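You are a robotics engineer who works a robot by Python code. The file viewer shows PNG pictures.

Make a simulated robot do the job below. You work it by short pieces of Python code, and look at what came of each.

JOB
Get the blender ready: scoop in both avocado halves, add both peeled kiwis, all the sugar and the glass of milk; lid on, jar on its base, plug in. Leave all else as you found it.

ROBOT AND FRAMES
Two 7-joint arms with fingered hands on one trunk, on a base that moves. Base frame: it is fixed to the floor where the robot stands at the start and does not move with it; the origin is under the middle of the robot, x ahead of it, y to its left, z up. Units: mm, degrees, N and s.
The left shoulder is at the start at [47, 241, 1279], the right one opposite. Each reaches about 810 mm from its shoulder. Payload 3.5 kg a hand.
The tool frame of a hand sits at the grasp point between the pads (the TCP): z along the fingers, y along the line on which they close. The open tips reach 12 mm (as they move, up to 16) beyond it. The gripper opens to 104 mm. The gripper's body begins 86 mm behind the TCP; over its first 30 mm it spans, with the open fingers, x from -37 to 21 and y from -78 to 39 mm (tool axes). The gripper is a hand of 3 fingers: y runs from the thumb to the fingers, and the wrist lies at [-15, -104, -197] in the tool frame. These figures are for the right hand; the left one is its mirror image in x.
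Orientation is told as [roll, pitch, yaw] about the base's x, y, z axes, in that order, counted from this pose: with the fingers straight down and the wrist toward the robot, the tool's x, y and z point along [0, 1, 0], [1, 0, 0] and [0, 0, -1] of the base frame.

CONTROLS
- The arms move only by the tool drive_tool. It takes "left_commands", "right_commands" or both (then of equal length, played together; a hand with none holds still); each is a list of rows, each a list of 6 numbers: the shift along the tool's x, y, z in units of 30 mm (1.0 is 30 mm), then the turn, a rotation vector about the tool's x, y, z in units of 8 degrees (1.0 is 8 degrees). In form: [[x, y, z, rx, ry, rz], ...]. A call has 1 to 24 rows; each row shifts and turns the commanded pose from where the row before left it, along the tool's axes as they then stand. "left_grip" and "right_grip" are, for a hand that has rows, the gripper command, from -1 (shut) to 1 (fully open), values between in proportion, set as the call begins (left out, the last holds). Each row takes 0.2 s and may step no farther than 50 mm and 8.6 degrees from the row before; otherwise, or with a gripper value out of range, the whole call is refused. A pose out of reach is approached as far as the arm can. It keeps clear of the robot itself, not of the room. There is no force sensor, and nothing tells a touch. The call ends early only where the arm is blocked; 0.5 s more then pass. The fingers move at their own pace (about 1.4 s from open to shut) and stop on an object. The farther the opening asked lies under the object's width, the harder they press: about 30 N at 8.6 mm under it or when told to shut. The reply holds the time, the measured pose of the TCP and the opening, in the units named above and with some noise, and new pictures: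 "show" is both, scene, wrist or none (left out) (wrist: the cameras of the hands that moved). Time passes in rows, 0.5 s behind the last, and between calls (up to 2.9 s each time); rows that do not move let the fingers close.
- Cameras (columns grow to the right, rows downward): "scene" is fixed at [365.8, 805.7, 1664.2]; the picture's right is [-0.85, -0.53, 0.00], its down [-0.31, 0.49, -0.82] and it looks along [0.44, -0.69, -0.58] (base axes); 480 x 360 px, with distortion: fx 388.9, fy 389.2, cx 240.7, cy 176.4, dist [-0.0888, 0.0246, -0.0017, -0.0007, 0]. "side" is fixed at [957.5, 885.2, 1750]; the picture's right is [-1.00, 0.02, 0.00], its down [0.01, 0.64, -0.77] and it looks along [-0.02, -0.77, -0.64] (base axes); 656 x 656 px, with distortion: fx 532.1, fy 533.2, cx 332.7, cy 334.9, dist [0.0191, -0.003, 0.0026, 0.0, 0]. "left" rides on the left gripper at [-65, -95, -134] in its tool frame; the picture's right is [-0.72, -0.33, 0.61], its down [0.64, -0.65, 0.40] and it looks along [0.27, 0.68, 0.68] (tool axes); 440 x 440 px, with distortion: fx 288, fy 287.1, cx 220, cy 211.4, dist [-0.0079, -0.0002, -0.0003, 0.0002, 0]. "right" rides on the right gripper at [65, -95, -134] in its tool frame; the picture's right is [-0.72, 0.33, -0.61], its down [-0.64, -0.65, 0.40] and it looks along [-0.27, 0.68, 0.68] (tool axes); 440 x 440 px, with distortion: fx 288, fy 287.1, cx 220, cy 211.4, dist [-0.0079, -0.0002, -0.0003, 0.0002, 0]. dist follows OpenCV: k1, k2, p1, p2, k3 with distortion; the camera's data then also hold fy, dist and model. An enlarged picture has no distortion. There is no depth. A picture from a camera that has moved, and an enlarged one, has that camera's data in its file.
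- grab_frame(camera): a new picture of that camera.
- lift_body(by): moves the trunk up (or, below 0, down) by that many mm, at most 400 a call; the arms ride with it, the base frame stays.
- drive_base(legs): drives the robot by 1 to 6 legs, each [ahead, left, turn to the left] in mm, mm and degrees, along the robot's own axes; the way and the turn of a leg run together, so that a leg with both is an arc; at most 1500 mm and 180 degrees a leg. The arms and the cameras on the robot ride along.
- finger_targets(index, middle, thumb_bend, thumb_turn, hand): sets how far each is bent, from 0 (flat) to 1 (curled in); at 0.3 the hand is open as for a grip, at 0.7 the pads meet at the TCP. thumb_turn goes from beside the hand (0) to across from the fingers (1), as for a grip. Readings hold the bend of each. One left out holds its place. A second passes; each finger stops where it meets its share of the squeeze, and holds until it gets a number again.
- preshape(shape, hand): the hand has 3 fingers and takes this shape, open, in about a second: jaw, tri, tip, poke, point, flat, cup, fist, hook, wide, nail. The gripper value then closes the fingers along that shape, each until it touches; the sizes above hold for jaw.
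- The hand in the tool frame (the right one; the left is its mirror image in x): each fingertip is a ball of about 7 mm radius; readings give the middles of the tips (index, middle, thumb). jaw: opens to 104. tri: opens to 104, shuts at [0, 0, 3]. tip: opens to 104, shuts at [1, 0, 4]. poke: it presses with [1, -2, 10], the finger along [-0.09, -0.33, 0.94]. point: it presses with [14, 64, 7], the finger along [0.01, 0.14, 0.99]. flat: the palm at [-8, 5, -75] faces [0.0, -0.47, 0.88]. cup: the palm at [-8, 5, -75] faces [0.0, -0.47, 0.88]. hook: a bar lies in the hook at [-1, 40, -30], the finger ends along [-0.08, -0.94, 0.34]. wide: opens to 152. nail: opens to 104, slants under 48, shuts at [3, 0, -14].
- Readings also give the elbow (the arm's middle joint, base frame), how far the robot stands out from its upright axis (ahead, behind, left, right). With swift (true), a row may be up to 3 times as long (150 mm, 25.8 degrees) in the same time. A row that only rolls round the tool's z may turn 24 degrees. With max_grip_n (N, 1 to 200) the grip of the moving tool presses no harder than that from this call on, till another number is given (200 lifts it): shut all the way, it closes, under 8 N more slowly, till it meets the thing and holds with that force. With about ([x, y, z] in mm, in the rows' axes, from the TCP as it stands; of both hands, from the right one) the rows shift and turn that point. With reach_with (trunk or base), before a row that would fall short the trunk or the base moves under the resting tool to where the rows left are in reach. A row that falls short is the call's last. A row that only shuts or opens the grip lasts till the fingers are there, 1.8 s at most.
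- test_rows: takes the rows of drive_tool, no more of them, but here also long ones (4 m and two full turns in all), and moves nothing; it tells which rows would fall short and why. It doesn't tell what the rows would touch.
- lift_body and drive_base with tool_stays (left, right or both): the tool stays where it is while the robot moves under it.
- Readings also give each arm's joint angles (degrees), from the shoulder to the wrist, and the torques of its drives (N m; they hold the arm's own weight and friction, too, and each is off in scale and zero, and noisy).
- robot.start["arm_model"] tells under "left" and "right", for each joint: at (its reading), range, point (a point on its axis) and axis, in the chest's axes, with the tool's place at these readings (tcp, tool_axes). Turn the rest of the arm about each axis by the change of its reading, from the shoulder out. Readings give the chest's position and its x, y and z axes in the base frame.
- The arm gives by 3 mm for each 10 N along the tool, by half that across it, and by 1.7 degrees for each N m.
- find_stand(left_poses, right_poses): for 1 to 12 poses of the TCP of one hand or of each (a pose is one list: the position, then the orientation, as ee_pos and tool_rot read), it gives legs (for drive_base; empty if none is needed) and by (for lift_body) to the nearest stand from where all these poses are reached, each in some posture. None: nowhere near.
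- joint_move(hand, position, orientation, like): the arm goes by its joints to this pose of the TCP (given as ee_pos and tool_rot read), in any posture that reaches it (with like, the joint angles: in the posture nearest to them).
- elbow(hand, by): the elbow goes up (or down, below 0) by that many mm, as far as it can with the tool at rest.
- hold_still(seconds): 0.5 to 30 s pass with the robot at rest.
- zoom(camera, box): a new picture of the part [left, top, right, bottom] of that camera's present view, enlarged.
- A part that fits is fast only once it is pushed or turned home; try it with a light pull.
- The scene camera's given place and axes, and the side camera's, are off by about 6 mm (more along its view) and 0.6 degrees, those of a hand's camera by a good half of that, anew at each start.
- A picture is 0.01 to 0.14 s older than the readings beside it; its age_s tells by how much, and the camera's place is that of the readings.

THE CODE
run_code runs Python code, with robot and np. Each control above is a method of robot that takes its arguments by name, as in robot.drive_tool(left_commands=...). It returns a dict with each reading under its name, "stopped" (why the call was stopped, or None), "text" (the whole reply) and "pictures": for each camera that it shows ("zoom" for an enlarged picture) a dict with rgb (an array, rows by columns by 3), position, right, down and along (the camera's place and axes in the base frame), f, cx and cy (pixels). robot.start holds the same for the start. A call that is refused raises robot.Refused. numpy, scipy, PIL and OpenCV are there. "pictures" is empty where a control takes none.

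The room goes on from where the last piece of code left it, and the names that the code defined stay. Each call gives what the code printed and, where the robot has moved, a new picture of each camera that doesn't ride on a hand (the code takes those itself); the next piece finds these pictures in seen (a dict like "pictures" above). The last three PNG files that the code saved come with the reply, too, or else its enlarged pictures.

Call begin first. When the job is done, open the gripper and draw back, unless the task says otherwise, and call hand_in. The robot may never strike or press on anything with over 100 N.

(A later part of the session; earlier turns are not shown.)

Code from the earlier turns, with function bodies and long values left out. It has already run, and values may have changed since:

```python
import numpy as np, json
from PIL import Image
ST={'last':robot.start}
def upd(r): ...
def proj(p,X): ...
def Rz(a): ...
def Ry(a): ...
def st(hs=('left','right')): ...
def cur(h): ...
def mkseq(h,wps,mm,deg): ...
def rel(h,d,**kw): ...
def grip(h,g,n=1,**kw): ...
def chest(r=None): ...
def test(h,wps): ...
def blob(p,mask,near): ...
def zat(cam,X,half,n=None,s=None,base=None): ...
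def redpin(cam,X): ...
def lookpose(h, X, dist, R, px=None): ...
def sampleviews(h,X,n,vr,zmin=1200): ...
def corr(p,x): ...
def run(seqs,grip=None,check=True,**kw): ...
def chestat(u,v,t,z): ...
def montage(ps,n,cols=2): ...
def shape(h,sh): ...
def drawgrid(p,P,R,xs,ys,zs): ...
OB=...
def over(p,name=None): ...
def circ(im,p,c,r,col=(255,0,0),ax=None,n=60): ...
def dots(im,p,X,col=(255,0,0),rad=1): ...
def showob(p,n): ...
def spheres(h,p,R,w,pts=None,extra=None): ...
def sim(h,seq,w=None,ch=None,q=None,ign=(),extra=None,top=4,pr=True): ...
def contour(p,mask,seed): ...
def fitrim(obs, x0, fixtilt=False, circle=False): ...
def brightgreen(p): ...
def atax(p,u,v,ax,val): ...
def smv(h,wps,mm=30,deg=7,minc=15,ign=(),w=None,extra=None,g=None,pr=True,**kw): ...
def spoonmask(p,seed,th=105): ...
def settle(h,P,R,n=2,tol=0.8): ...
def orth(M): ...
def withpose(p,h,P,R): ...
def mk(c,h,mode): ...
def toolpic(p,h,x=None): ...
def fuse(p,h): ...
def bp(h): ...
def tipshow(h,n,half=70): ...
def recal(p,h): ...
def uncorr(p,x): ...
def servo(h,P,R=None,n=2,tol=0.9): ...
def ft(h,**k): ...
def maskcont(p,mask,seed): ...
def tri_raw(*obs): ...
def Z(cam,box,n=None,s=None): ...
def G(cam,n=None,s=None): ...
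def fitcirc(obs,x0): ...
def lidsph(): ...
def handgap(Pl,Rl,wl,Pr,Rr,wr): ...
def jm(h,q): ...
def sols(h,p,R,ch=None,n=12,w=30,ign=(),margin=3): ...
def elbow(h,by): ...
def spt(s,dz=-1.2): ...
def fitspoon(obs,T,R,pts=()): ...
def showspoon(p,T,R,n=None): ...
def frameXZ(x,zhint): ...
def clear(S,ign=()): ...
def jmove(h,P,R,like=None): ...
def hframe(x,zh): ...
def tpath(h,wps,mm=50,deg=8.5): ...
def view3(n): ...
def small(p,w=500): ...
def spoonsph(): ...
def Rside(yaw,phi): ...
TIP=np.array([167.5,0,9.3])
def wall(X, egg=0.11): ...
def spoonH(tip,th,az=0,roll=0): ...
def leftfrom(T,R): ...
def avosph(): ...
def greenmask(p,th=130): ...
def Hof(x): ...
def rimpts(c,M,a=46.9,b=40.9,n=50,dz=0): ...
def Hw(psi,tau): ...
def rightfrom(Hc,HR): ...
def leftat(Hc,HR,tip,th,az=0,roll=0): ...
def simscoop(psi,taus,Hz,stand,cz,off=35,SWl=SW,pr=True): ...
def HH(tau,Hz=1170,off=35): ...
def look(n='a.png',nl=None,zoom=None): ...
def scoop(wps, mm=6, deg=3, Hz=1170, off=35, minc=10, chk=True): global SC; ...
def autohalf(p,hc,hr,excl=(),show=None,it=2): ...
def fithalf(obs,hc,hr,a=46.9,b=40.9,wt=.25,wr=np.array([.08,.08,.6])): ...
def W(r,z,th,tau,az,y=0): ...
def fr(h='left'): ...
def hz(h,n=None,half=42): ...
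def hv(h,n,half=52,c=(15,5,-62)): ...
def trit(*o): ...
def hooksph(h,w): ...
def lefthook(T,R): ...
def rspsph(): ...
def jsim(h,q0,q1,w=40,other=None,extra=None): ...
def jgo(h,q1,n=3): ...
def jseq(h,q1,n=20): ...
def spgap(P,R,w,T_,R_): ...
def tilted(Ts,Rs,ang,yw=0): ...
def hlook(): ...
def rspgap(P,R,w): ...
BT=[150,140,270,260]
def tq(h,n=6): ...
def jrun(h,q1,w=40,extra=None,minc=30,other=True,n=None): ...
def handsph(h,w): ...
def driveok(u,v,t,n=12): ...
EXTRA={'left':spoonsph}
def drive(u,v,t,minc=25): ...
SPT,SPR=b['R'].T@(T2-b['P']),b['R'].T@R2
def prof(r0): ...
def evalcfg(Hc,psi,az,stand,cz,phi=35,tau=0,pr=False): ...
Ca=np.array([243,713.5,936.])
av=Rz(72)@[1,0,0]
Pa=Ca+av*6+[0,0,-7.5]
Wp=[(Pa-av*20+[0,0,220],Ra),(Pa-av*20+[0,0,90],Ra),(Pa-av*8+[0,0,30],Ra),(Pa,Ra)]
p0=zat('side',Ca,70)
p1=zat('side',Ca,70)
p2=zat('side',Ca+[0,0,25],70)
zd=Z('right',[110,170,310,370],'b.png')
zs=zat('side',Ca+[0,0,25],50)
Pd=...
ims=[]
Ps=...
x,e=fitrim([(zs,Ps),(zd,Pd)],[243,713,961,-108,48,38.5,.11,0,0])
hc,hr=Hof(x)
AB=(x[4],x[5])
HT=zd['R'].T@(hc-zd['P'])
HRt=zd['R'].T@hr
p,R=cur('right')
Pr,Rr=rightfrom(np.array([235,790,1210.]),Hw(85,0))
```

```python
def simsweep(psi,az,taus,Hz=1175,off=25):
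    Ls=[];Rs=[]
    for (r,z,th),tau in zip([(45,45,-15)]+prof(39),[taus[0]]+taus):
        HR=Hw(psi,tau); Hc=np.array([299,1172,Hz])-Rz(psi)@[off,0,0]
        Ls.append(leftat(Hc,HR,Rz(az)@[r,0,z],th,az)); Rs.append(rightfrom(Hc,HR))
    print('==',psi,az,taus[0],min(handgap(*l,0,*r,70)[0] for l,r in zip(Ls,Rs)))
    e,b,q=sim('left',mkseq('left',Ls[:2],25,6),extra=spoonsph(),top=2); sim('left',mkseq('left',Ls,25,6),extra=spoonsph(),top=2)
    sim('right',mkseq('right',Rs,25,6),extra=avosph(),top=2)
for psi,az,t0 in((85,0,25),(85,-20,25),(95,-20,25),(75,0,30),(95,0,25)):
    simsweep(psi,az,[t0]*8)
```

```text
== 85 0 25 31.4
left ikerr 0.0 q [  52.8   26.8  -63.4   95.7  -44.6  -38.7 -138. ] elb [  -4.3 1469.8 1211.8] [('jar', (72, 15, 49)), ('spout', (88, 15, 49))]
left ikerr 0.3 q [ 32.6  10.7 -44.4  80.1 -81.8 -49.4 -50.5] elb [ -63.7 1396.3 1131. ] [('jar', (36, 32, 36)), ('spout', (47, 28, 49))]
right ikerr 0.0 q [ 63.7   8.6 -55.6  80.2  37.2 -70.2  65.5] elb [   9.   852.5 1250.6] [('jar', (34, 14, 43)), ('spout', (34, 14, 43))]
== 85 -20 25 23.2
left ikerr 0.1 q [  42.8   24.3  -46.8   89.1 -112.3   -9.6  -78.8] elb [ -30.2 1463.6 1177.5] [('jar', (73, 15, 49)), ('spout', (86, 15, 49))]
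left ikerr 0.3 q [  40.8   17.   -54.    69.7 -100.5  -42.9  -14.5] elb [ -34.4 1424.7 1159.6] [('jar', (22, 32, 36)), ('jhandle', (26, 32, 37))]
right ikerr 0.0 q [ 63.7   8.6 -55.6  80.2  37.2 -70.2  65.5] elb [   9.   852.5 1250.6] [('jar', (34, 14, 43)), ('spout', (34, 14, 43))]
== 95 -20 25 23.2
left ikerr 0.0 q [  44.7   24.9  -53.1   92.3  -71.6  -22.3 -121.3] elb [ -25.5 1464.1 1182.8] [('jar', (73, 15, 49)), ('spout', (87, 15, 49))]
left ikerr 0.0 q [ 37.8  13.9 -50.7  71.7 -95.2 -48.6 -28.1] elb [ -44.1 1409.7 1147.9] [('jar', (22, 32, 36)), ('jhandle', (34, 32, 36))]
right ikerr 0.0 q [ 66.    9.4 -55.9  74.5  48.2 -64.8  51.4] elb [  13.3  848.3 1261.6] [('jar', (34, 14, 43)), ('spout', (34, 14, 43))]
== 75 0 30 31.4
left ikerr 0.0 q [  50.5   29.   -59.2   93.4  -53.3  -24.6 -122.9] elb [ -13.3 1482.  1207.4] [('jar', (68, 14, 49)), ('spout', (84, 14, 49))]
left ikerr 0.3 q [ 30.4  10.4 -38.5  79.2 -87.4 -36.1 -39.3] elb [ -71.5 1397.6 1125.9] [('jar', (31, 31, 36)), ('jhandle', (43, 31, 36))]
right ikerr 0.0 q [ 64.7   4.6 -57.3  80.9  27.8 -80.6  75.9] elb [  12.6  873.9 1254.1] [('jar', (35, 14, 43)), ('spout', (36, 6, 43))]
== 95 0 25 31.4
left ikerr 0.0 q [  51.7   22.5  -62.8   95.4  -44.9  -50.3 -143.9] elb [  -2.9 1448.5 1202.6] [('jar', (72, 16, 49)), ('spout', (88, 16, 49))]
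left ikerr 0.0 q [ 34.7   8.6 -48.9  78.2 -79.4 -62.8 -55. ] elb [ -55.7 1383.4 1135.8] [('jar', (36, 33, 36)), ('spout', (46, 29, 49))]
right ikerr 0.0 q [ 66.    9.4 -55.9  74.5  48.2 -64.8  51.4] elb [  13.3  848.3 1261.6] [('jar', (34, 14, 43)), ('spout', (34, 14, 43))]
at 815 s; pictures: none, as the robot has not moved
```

```python
PSI=90
def HH(tau,Hz=1175,off=25): return np.array([299,1172,Hz])-Rz(PSI)@[off,0,0],Hw(PSI,tau)
scoop.__defaults__=(6,3,1175,25,10,True)
Hc,HR=HH(25); OFFL=np.zeros(3)
smv('left',[leftat(Hc,HR,Rz(-15)@[50,0,60],-15,-15)],extra=spoonsph(),mm=25,deg=5)
Pr,Rr=rightfrom(Hc,HR); smv('right',[(Pr+[0,-40,25],Rr),(Pr,Rr)],extra=avosph(),mm=20,deg=4)
SC=np.r_[Rz(-15)@[50,0,60],-15,25,-15,0]
scoop([W(40,20,-20,25,-15)],mm=10)
def look(n='a.png',nl=None,zoom=None):
    a=G('right'); b=G('left')
    T=b['P']+b['R']@SPT; R=b['R']@SPR
    hc=a['P']+a['R']@HT; hr=a['R']@HRt
    pa=a if zoom is None else Z('right',zoom)
    im=showspoon(pa,T,R); dots(im,pa,rimpts(hc,hr,*AB),(0,0,255))
    Image.fromarray(im).save(n)
    L=ST['last']; print('tip in H',hr.T@(T+R@TIP-hc),'tq',L['left_joint torques'][3:],L['right_joint torques'][3:],'w',L['right_gripper_width'],L['left_fingertips'][2])
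    if nl: showspoon(Z('left',BT),T,R,nl)
    return pa,b,T,R,hc,hr
ZB=[70,100,330,360]
za,b,T,R,hc,hr=look('a.png','b.png',ZB); st()
```

```text
left ikerr 0.0 q [  50.    32.7  -53.6   97.5  -56.4  -22.8 -122.3] elb [ -19.2 1501.3 1213.7] [('jar', (114, 15, 49)), ('jhandle', (123, 14, 49)), ('spout', (139, 15, 49)), ('rack0', (162, 9, 58))]
right ikerr 0.0 q [ 64.9   9.2 -55.9  77.7  42.7 -67.2  58.8] elb [  11.1  849.1 1256.3] [('jar', (34, 11, 43)), ('spout', (34, 11, 43)), ('jhandle', (84, 11, 42)), ('kbowl', (153, 11, 43))]
gap 53.3 ('jar', (83, 4, 49)) ('jar', (34, 4, 43)) w 69.3 51.1
tip in H [ 37.4 -13.2  19.3] tq [3.38, -0.34, -0.39, -0.18] [2.26, -0.24, 0.89, 0.02] w 69.3 [-47.6, 41.9, -38.3]
t 823.4 base [-279.2 1126.9   -3.3] chest [-270.  1130.7 1378.9] trunk [-473.0, 281.0]
left [ 321.5 1144.7 1335.6] rpy [-128.3   14.4   10. ] w 51.1 fingers q [  48.5   27.8  -56.7   94.   -62.1  -24.  -124.7] elb [ -14.2 1479.  1198.9]
right [ 296.5 1149.2 1163.8] rpy [27.2  0.8  1.9] w 69.3 jaw q [ 64.1   8.9 -54.6  78.1  41.9 -68.2  58.3] elb [  12.8  849.9 1252.6]
at 823 s; pictures: scene, side, a.png, b.png
```

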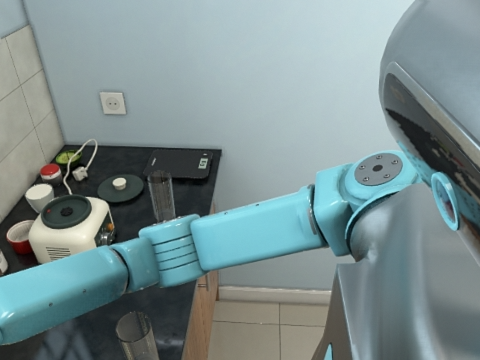

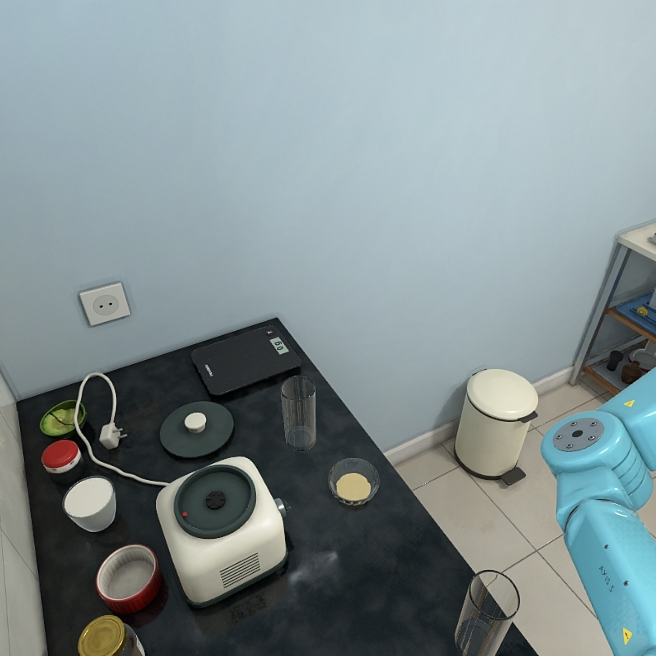

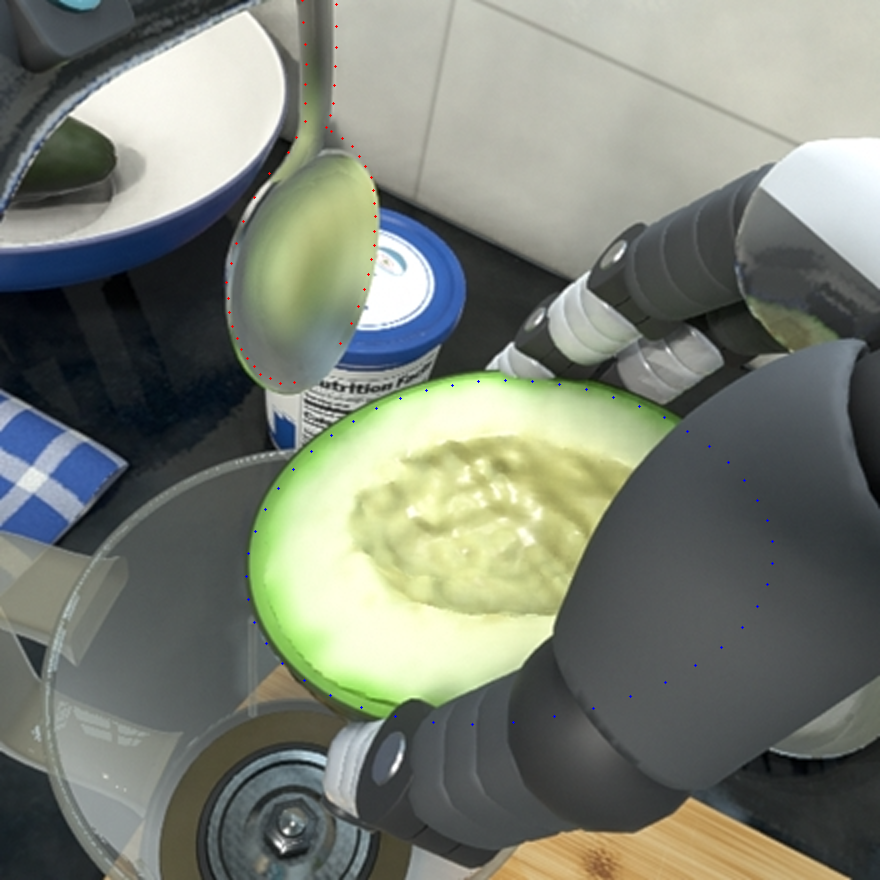

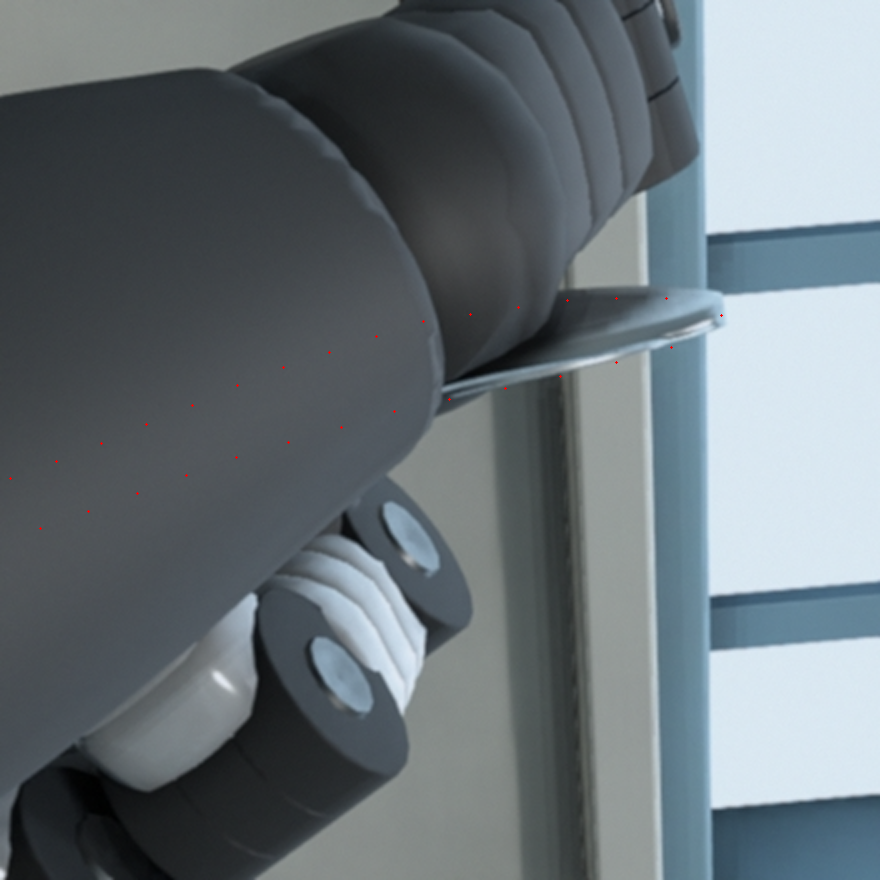

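```python
def tipH(n=3):
    v=[]
    for i in range(n):
        a=G('right'); b=G('left'); hc=a['P']+a['R']@HT; hr=a['R']@HRt; v.append(hr.T@(b['P']+b['R']@(SPT+SPR@TIP)-hc))
    return np.mean(v,0),hr
t_,hr=tipH(); OFFL=OFFL+hr@(SC[:3]-t_)-hr@[0,0,-1.0]; print(t_,OFFL)
scoop([W(39.5,6,-20,25,-15),W(39.5,-1,-20,25,-15)],mm=4)
ZC=[110,200,230,320]
r=look('a.png',None,ZC)
scoop([W(40.5,-7,-20,25,-15)],mm=2)
r=look('b.png',None,ZC)
```

```text
[ 37.4 -13.2  19.3] [-2.8  1.9  1. ]
gap 36.2 ('jar', (65, 5, 49)) ('jar', (34, 5, 43)) w 69.3 51.1
tip in H [39.3 -9.   1.4] tq [3.52, -0.32, -0.23, -0.14] [2.61, -0.25, 0.93, 0.04] w 69.3 [-47.6, 41.9, -38.3]
gap 31.2 ('jar', (59, 3, 49)) ('jar', (34, 3, 43)) w 69.3 51.1
tip in H [40.3 -9.6 -5.7] tq [3.59, -0.14, -0.18, -0.09] [3.02, -0.07, 1.12, 0.06] w 69.3 [-47.6, 41.9, -38.3]
at 826 s; pictures: scene, side, a.png, b.png
```

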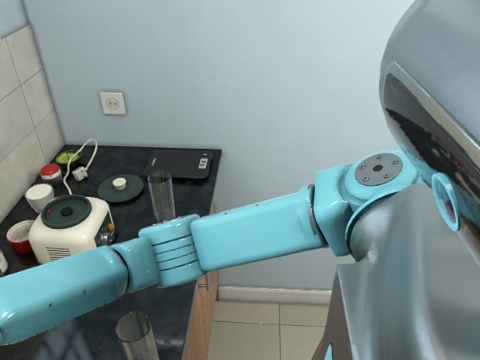

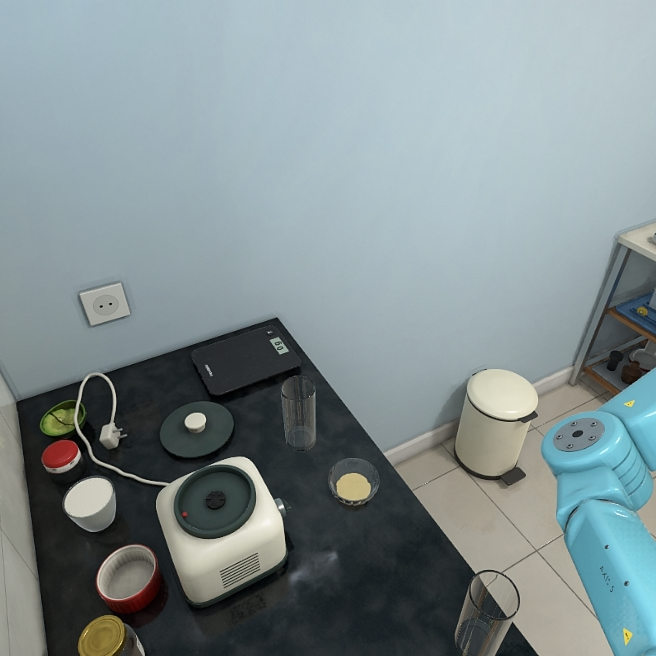

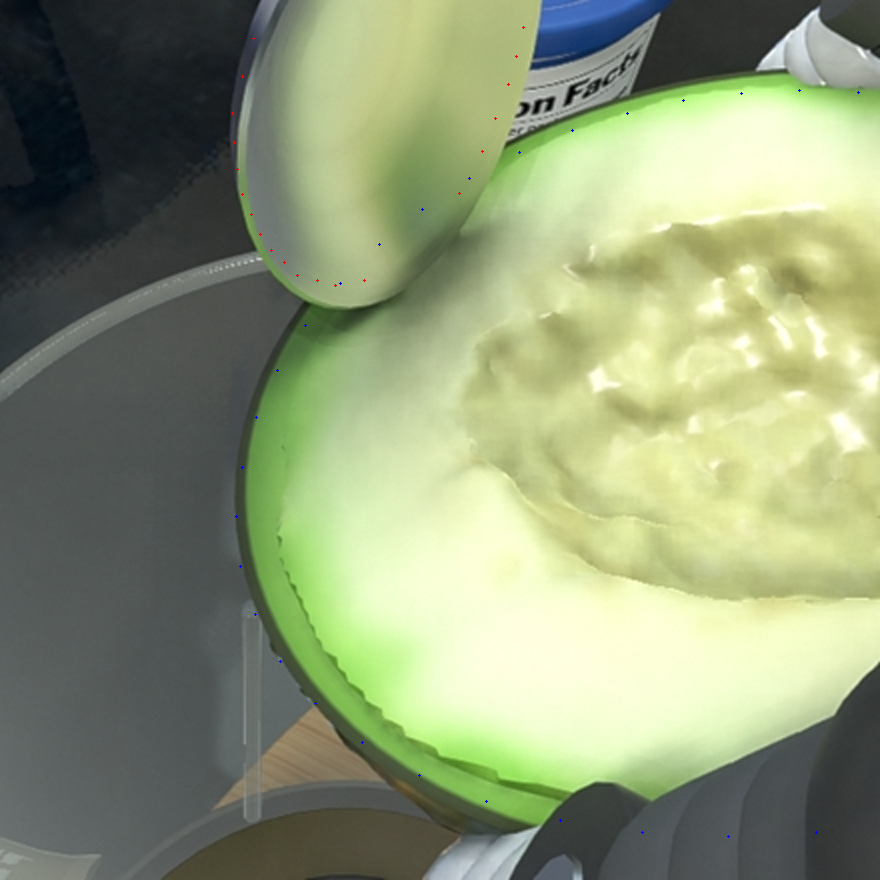

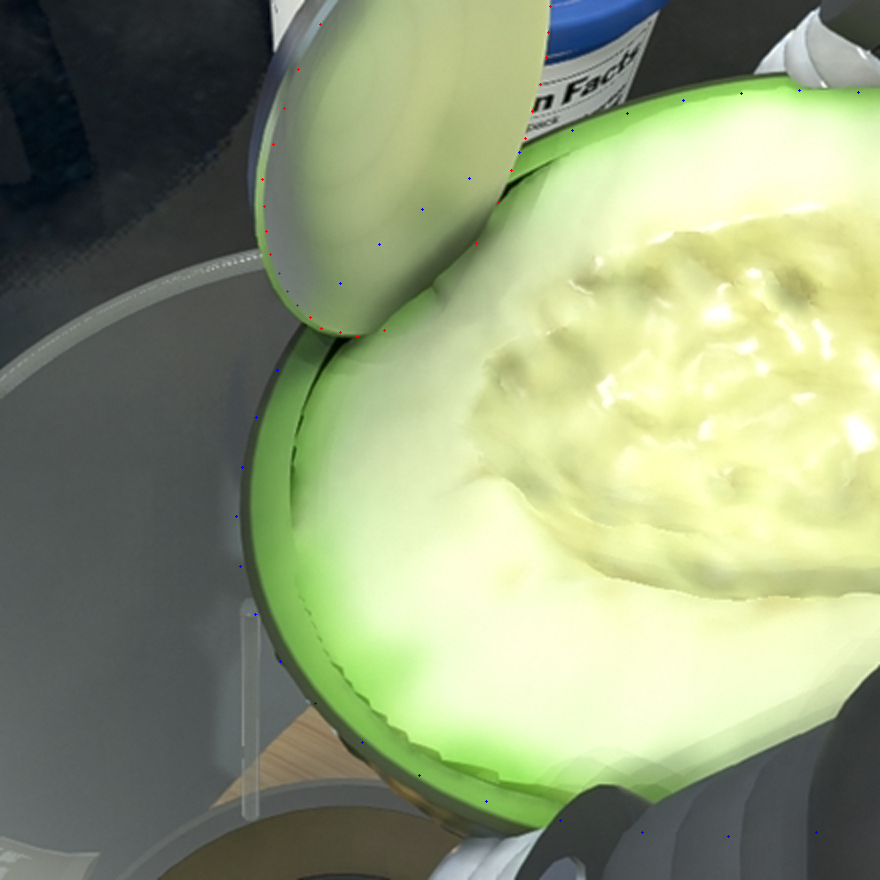

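```python
scoop([W(38.5,-13,-15,25,-15)],mm=2,deg=2)
r=look('a.png',None,ZB)
scoop([W(34.5,-19,-6,25,-15)],mm=2,deg=2)
r=look('b.png',None,ZB)
```

```text
gap 31.5 ('jar', (54, 3, 49)) ('jar', (34, 3, 43)) w 69.3 49.7
tip in H [ 38.   -9.1 -10.8] tq [3.01, -0.24, -0.31, -0.02] [3.38, -0.02, 1.32, 0.08] w 69.3 [-46.4, 40.7, -38.4]
gap 34.1 ('jar', (50, 4, 49)) ('jar', (34, 4, 43)) w 69.0 49.8
tip in H [ 37.   -7.9 -15.3] tq [3.69, -0.18, -0.13, 0.06] [3.68, 0.03, 1.65, 0.14] w 69.0 [-47.1, 38.7, -38.0]
at 829 s; pictures: scene, side, a.png, b.png
```

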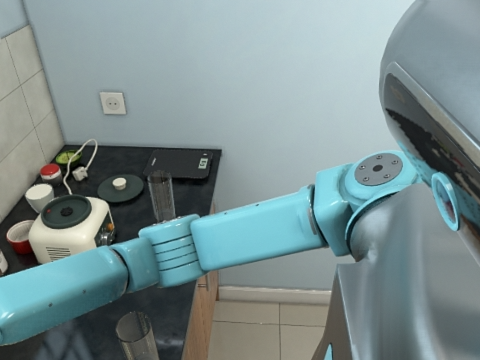

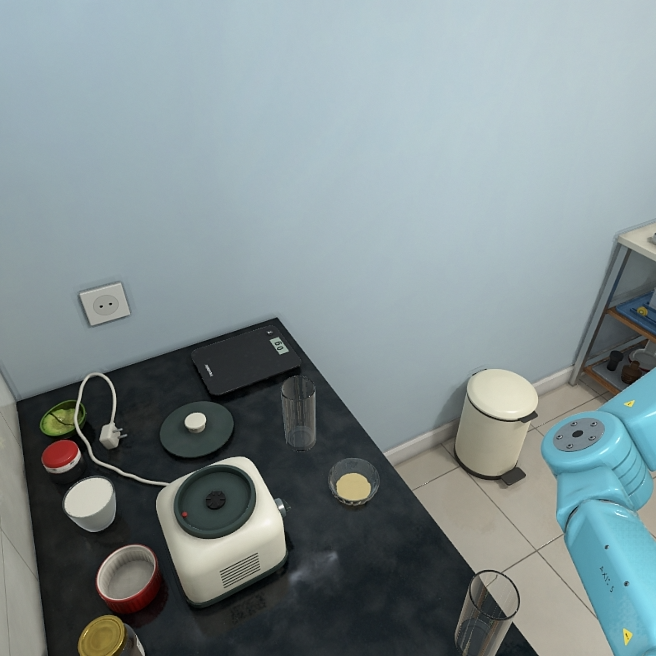

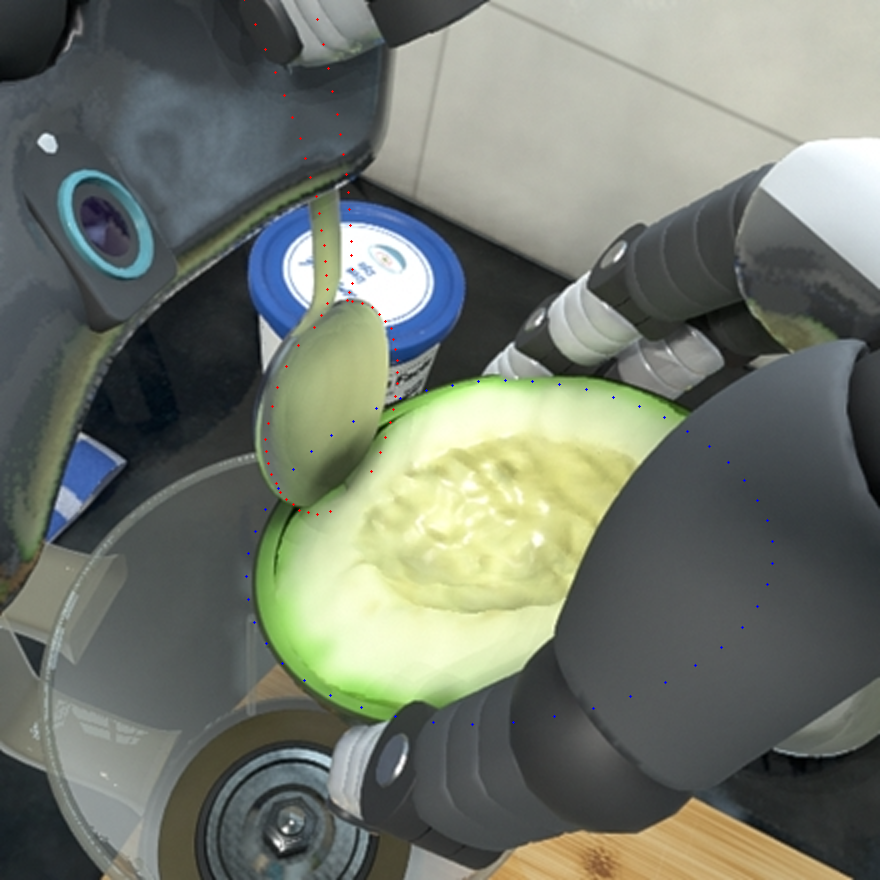

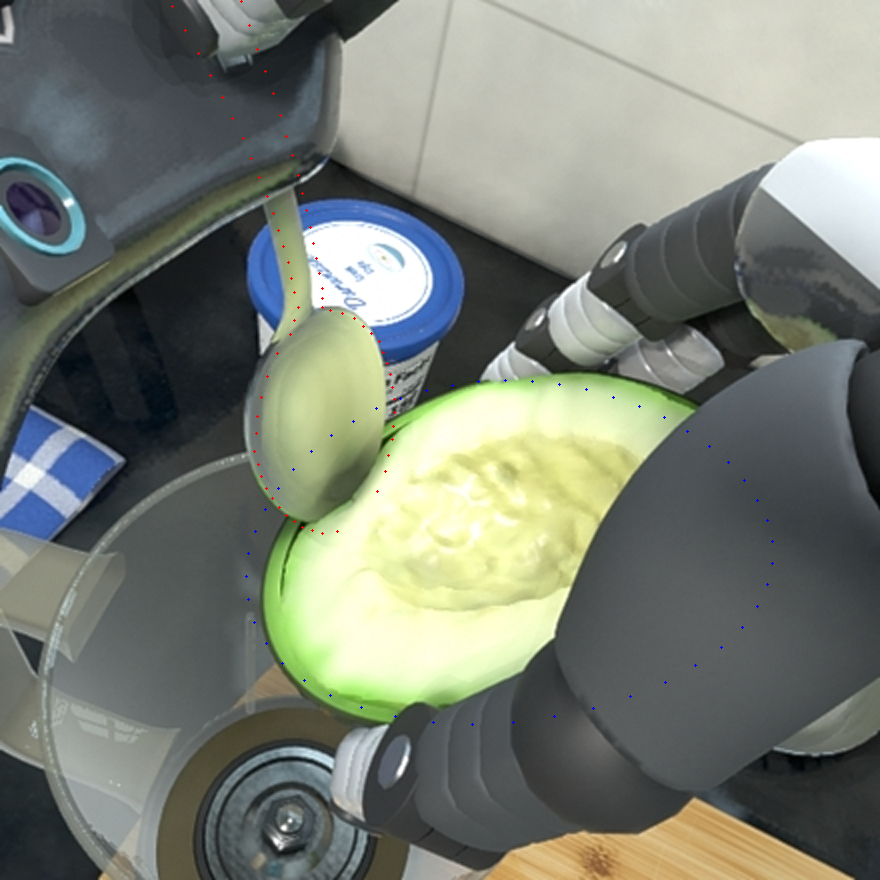

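```python
Z('right',[125,215,205,295],'a.png'); Z('left',BT,'b.png');
```

```text
at 829 s; pictures: a.png, b.png
```

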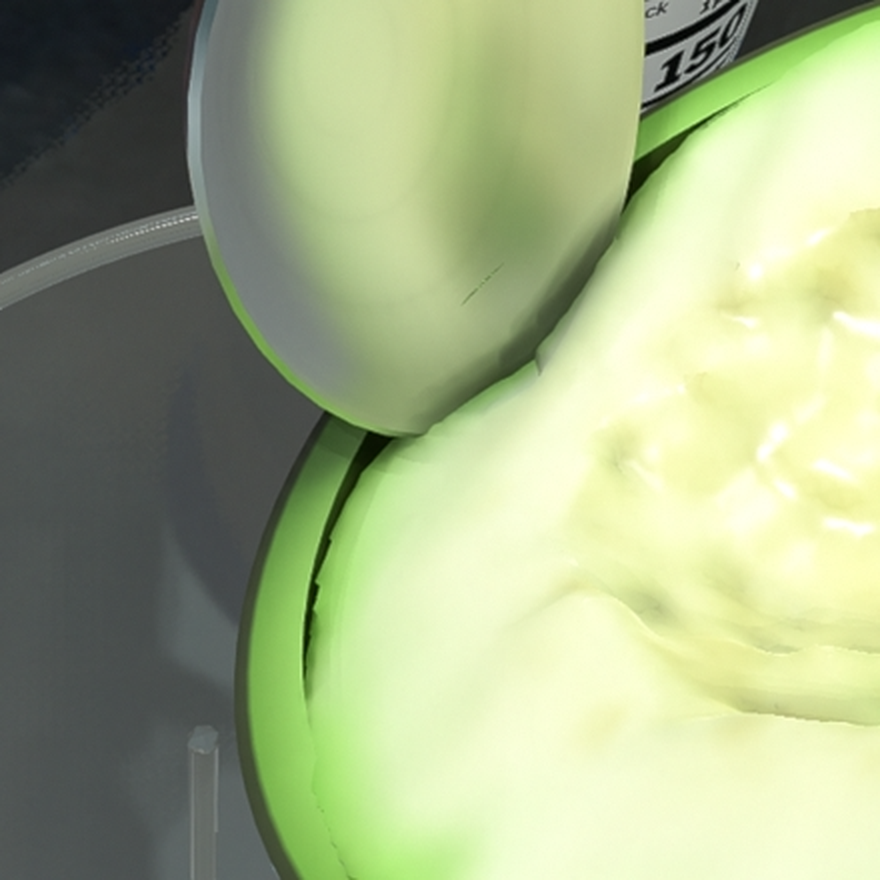

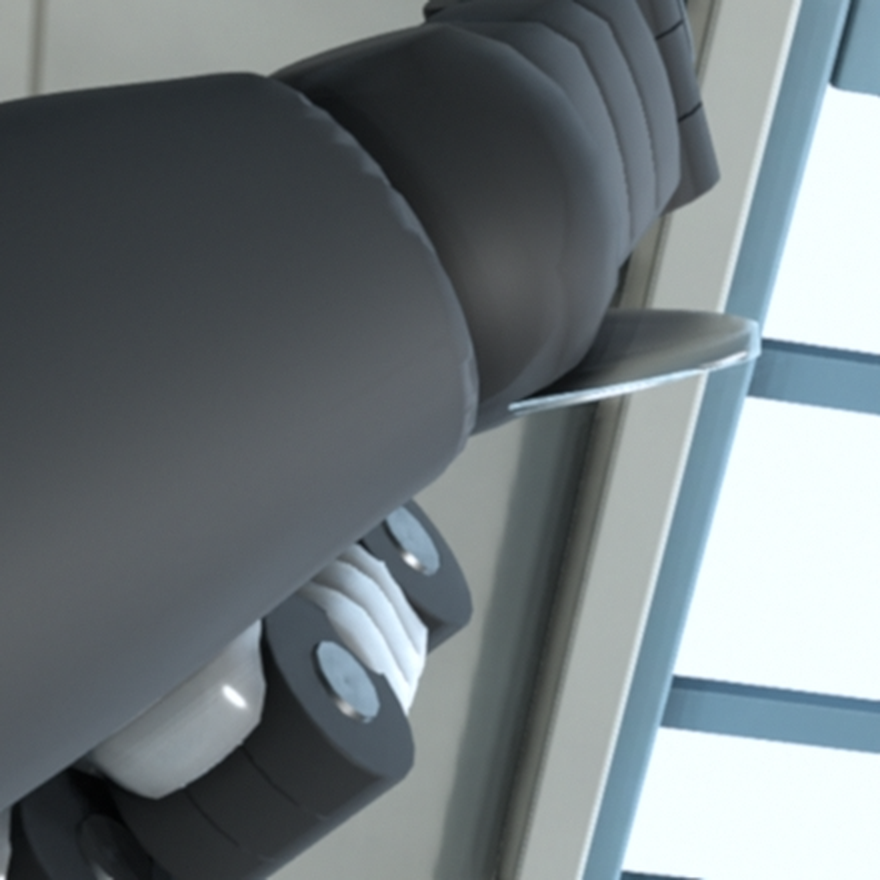

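```python
ims=[]
for w_ in [W(31,-20,4,25,-15),W(26,-22,14,25,-15)]:
    scoop([w_],mm=2,deg=2); r=look('a.png',None,ZB); ims.append(np.asarray(Image.open('a.png')))
Image.fromarray(np.hstack(ims)).save('a.png')
```

```text
gap 42.6 ('jar', (49, 4, 49)) ('jar', (34, 4, 43)) w 69.0 49.8
tip in H [ 33.6  -7.7 -17.2] tq [4.06, -0.09, -0.18, 0.01] [3.16, 0.09, 1.66, 0.13] w 69.0 [-47.9, 38.6, -37.9]
gap 53.1 ('jar', (48, 4, 49)) ('jar', (34, 4, 43)) w 68.9 46.8
tip in H [ 29.4  -5.9 -19.5] tq [4.57, -0.19, 0.05, 0.12] [3.32, 0.23, 1.75, 0.19] w 68.9 [-46.0, 36.5, -37.1]
at 831 s; pictures: scene, side, a.png
```

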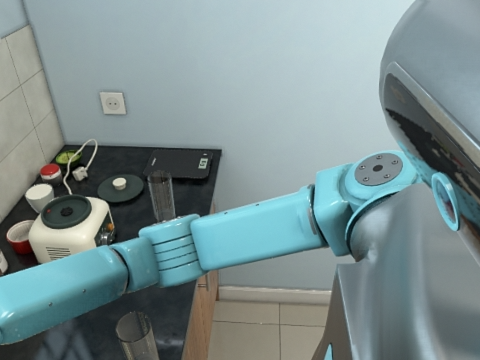

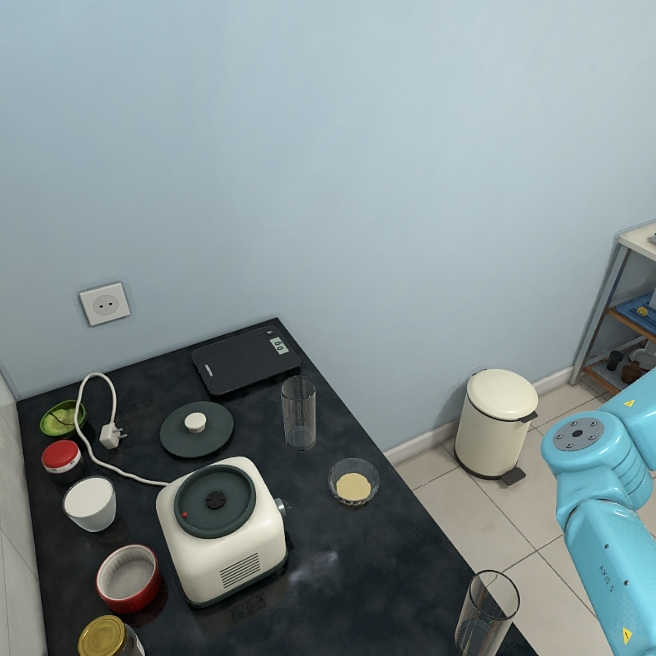

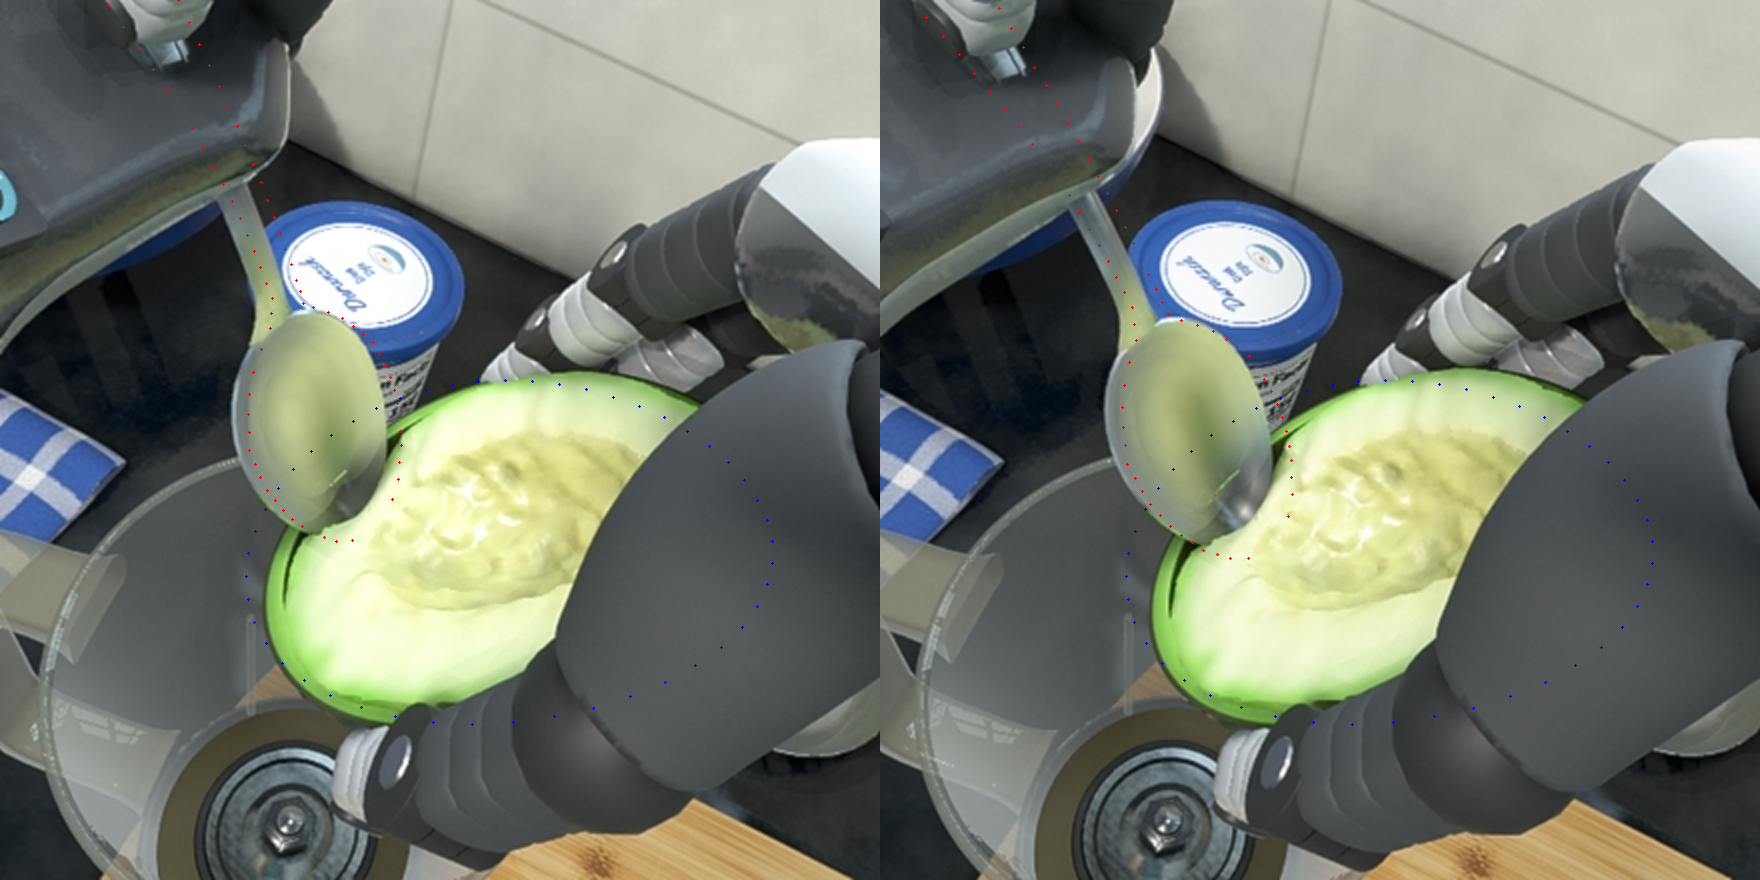

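```python
scoop([W(34,-17,-3,25,-15),W(39,-6,-12,25,-15),W(40,20,-12,25,-15)],mm=4,deg=4)
r=look('a.png','b.png',ZB); fr(); fr('right')
```

```text
gap 43.9 ('jar', (48, 0, 49)) ('jar', (34, 15, 43)) w 68.9 45.6
tip in H [ 40.2 -11.9  21.4] tq [3.81, -0.29, -0.38, -0.19] [2.27, -0.24, 0.8, 0.01] w 68.9 [-47.2, 33.8, -37.7]
45.6 [[-8.2, -2.6, -67.0], [10.1, -4.7, -70.3], [-47.2, 33.8, -37.7]] [1.0, 1.0, 0.98, 0.19]
68.9 [[5.6, 44.2, 3.6], [-11.4, 41.3, 4.0], [-1.4, -39.4, 2.9]] [0.41, 0.44, 0.45, 1.0]
at 835 s; pictures: scene, side, a.png, b.png
```

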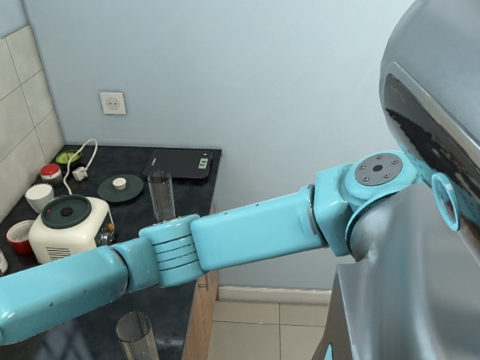

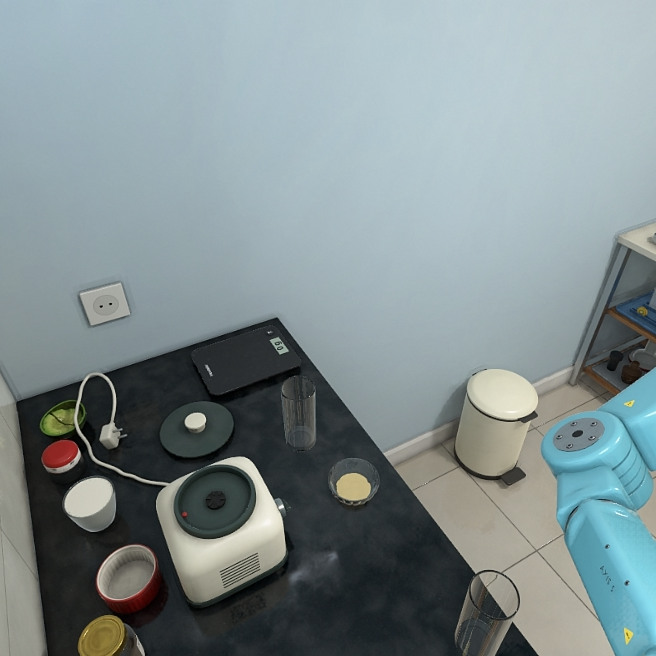

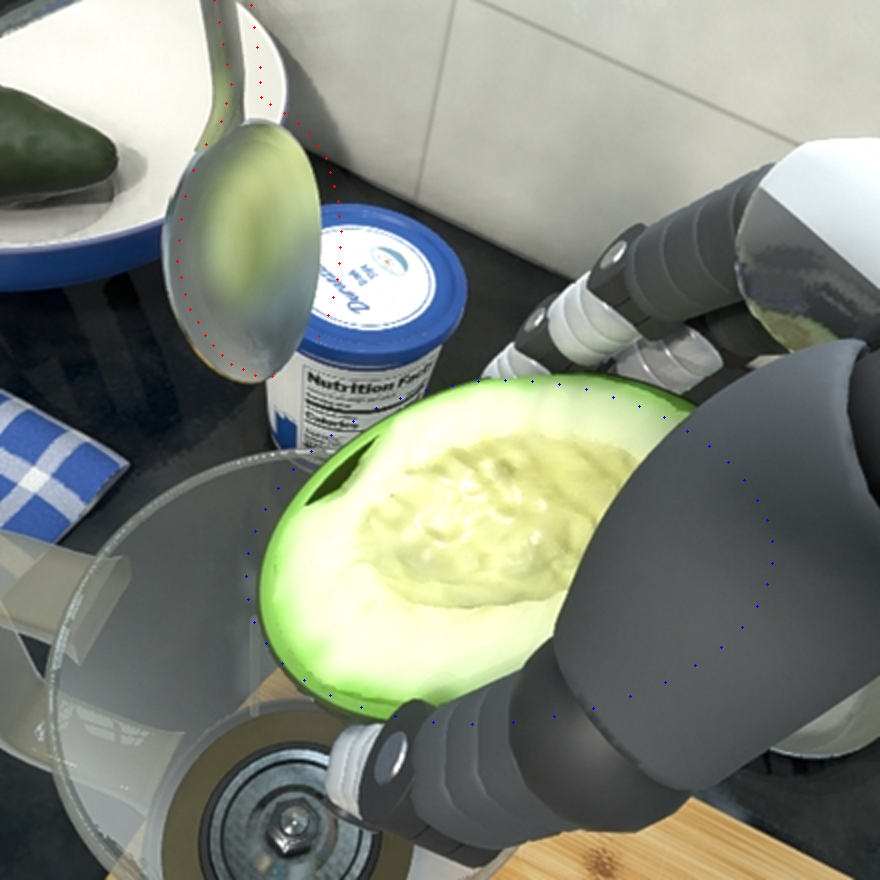

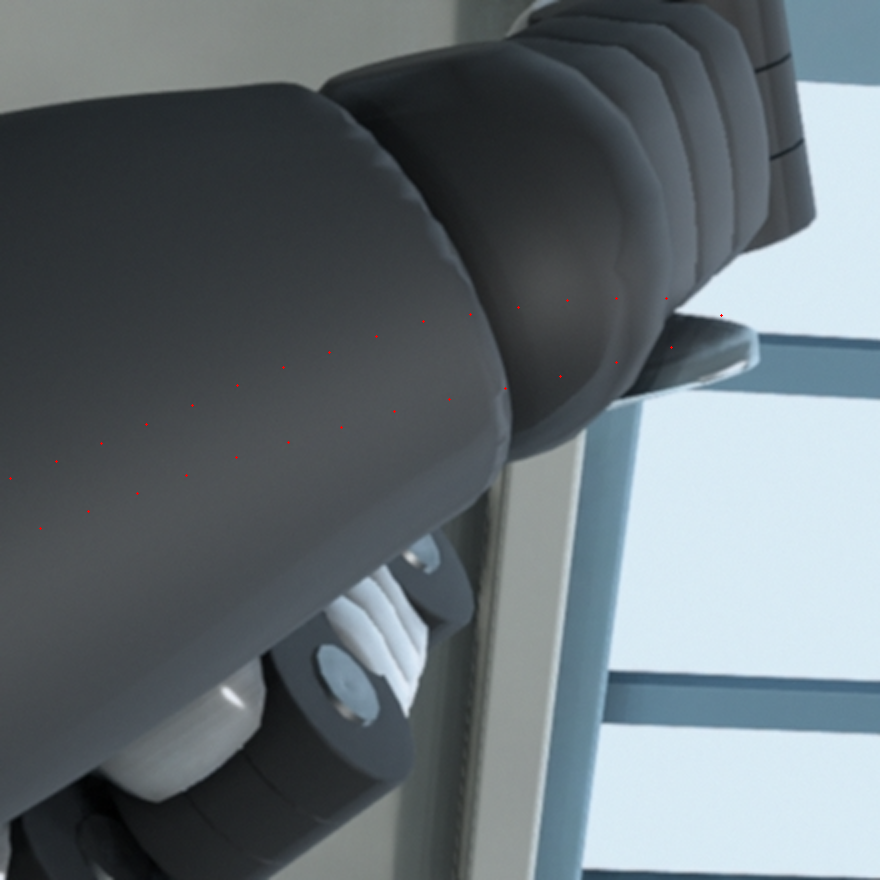

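```python
za=r[0]; zc=Z('left',BT); b=r[1]
fithalf.__defaults__=(AB[0],AB[1],.25,np.array([.08,.05,.6]))
rimpts.__defaults__=(AB[0],AB[1],50,0)
hc,hr=za['P']+za['R']@HT,za['R']@HRt
c2,M2=autohalf(za,hc,hr@Ry(12),excl=[(150,0,330,400)],show='a.png')
Pa=np.array([(200,5),(212,80),(200,148),(170,200),(163,260),(180,325),(215,368),(255,383),(290,355),(315,290),(321,210),(305,155),(275,123),(245,112),(238,5)],float)
Pc=np.array([(690,315),(740,322),(700,385),(620,404)],float)
T2,R2,e=fitspoon([(za,Pa),(zc,Pc)],r[2],r[3],pts=[(zc,0,759,352)]); print(e,b['R'].T@(T2-b['P']),b['R'].T@(T2+R2@TIP-b['P']),SPT,SPT+SPR@TIP)
showspoon(za,T2,R2,'b.png');
```

```text
dx [-1.1  0.3  1.3 -2.1 -4.4  0.1] rms 0.19
dx [-1.3  0.4  1.5 -2.1 -4.5  0.1] rms 0.17
0.45581425025177114 [-48.7 -14.5 -55. ] [  92.    33.3 -132.9] [-48.1 -11.2 -55.2] [  93.2   37.2 -131.7]
at 835 s; pictures: a.png, b.png
```

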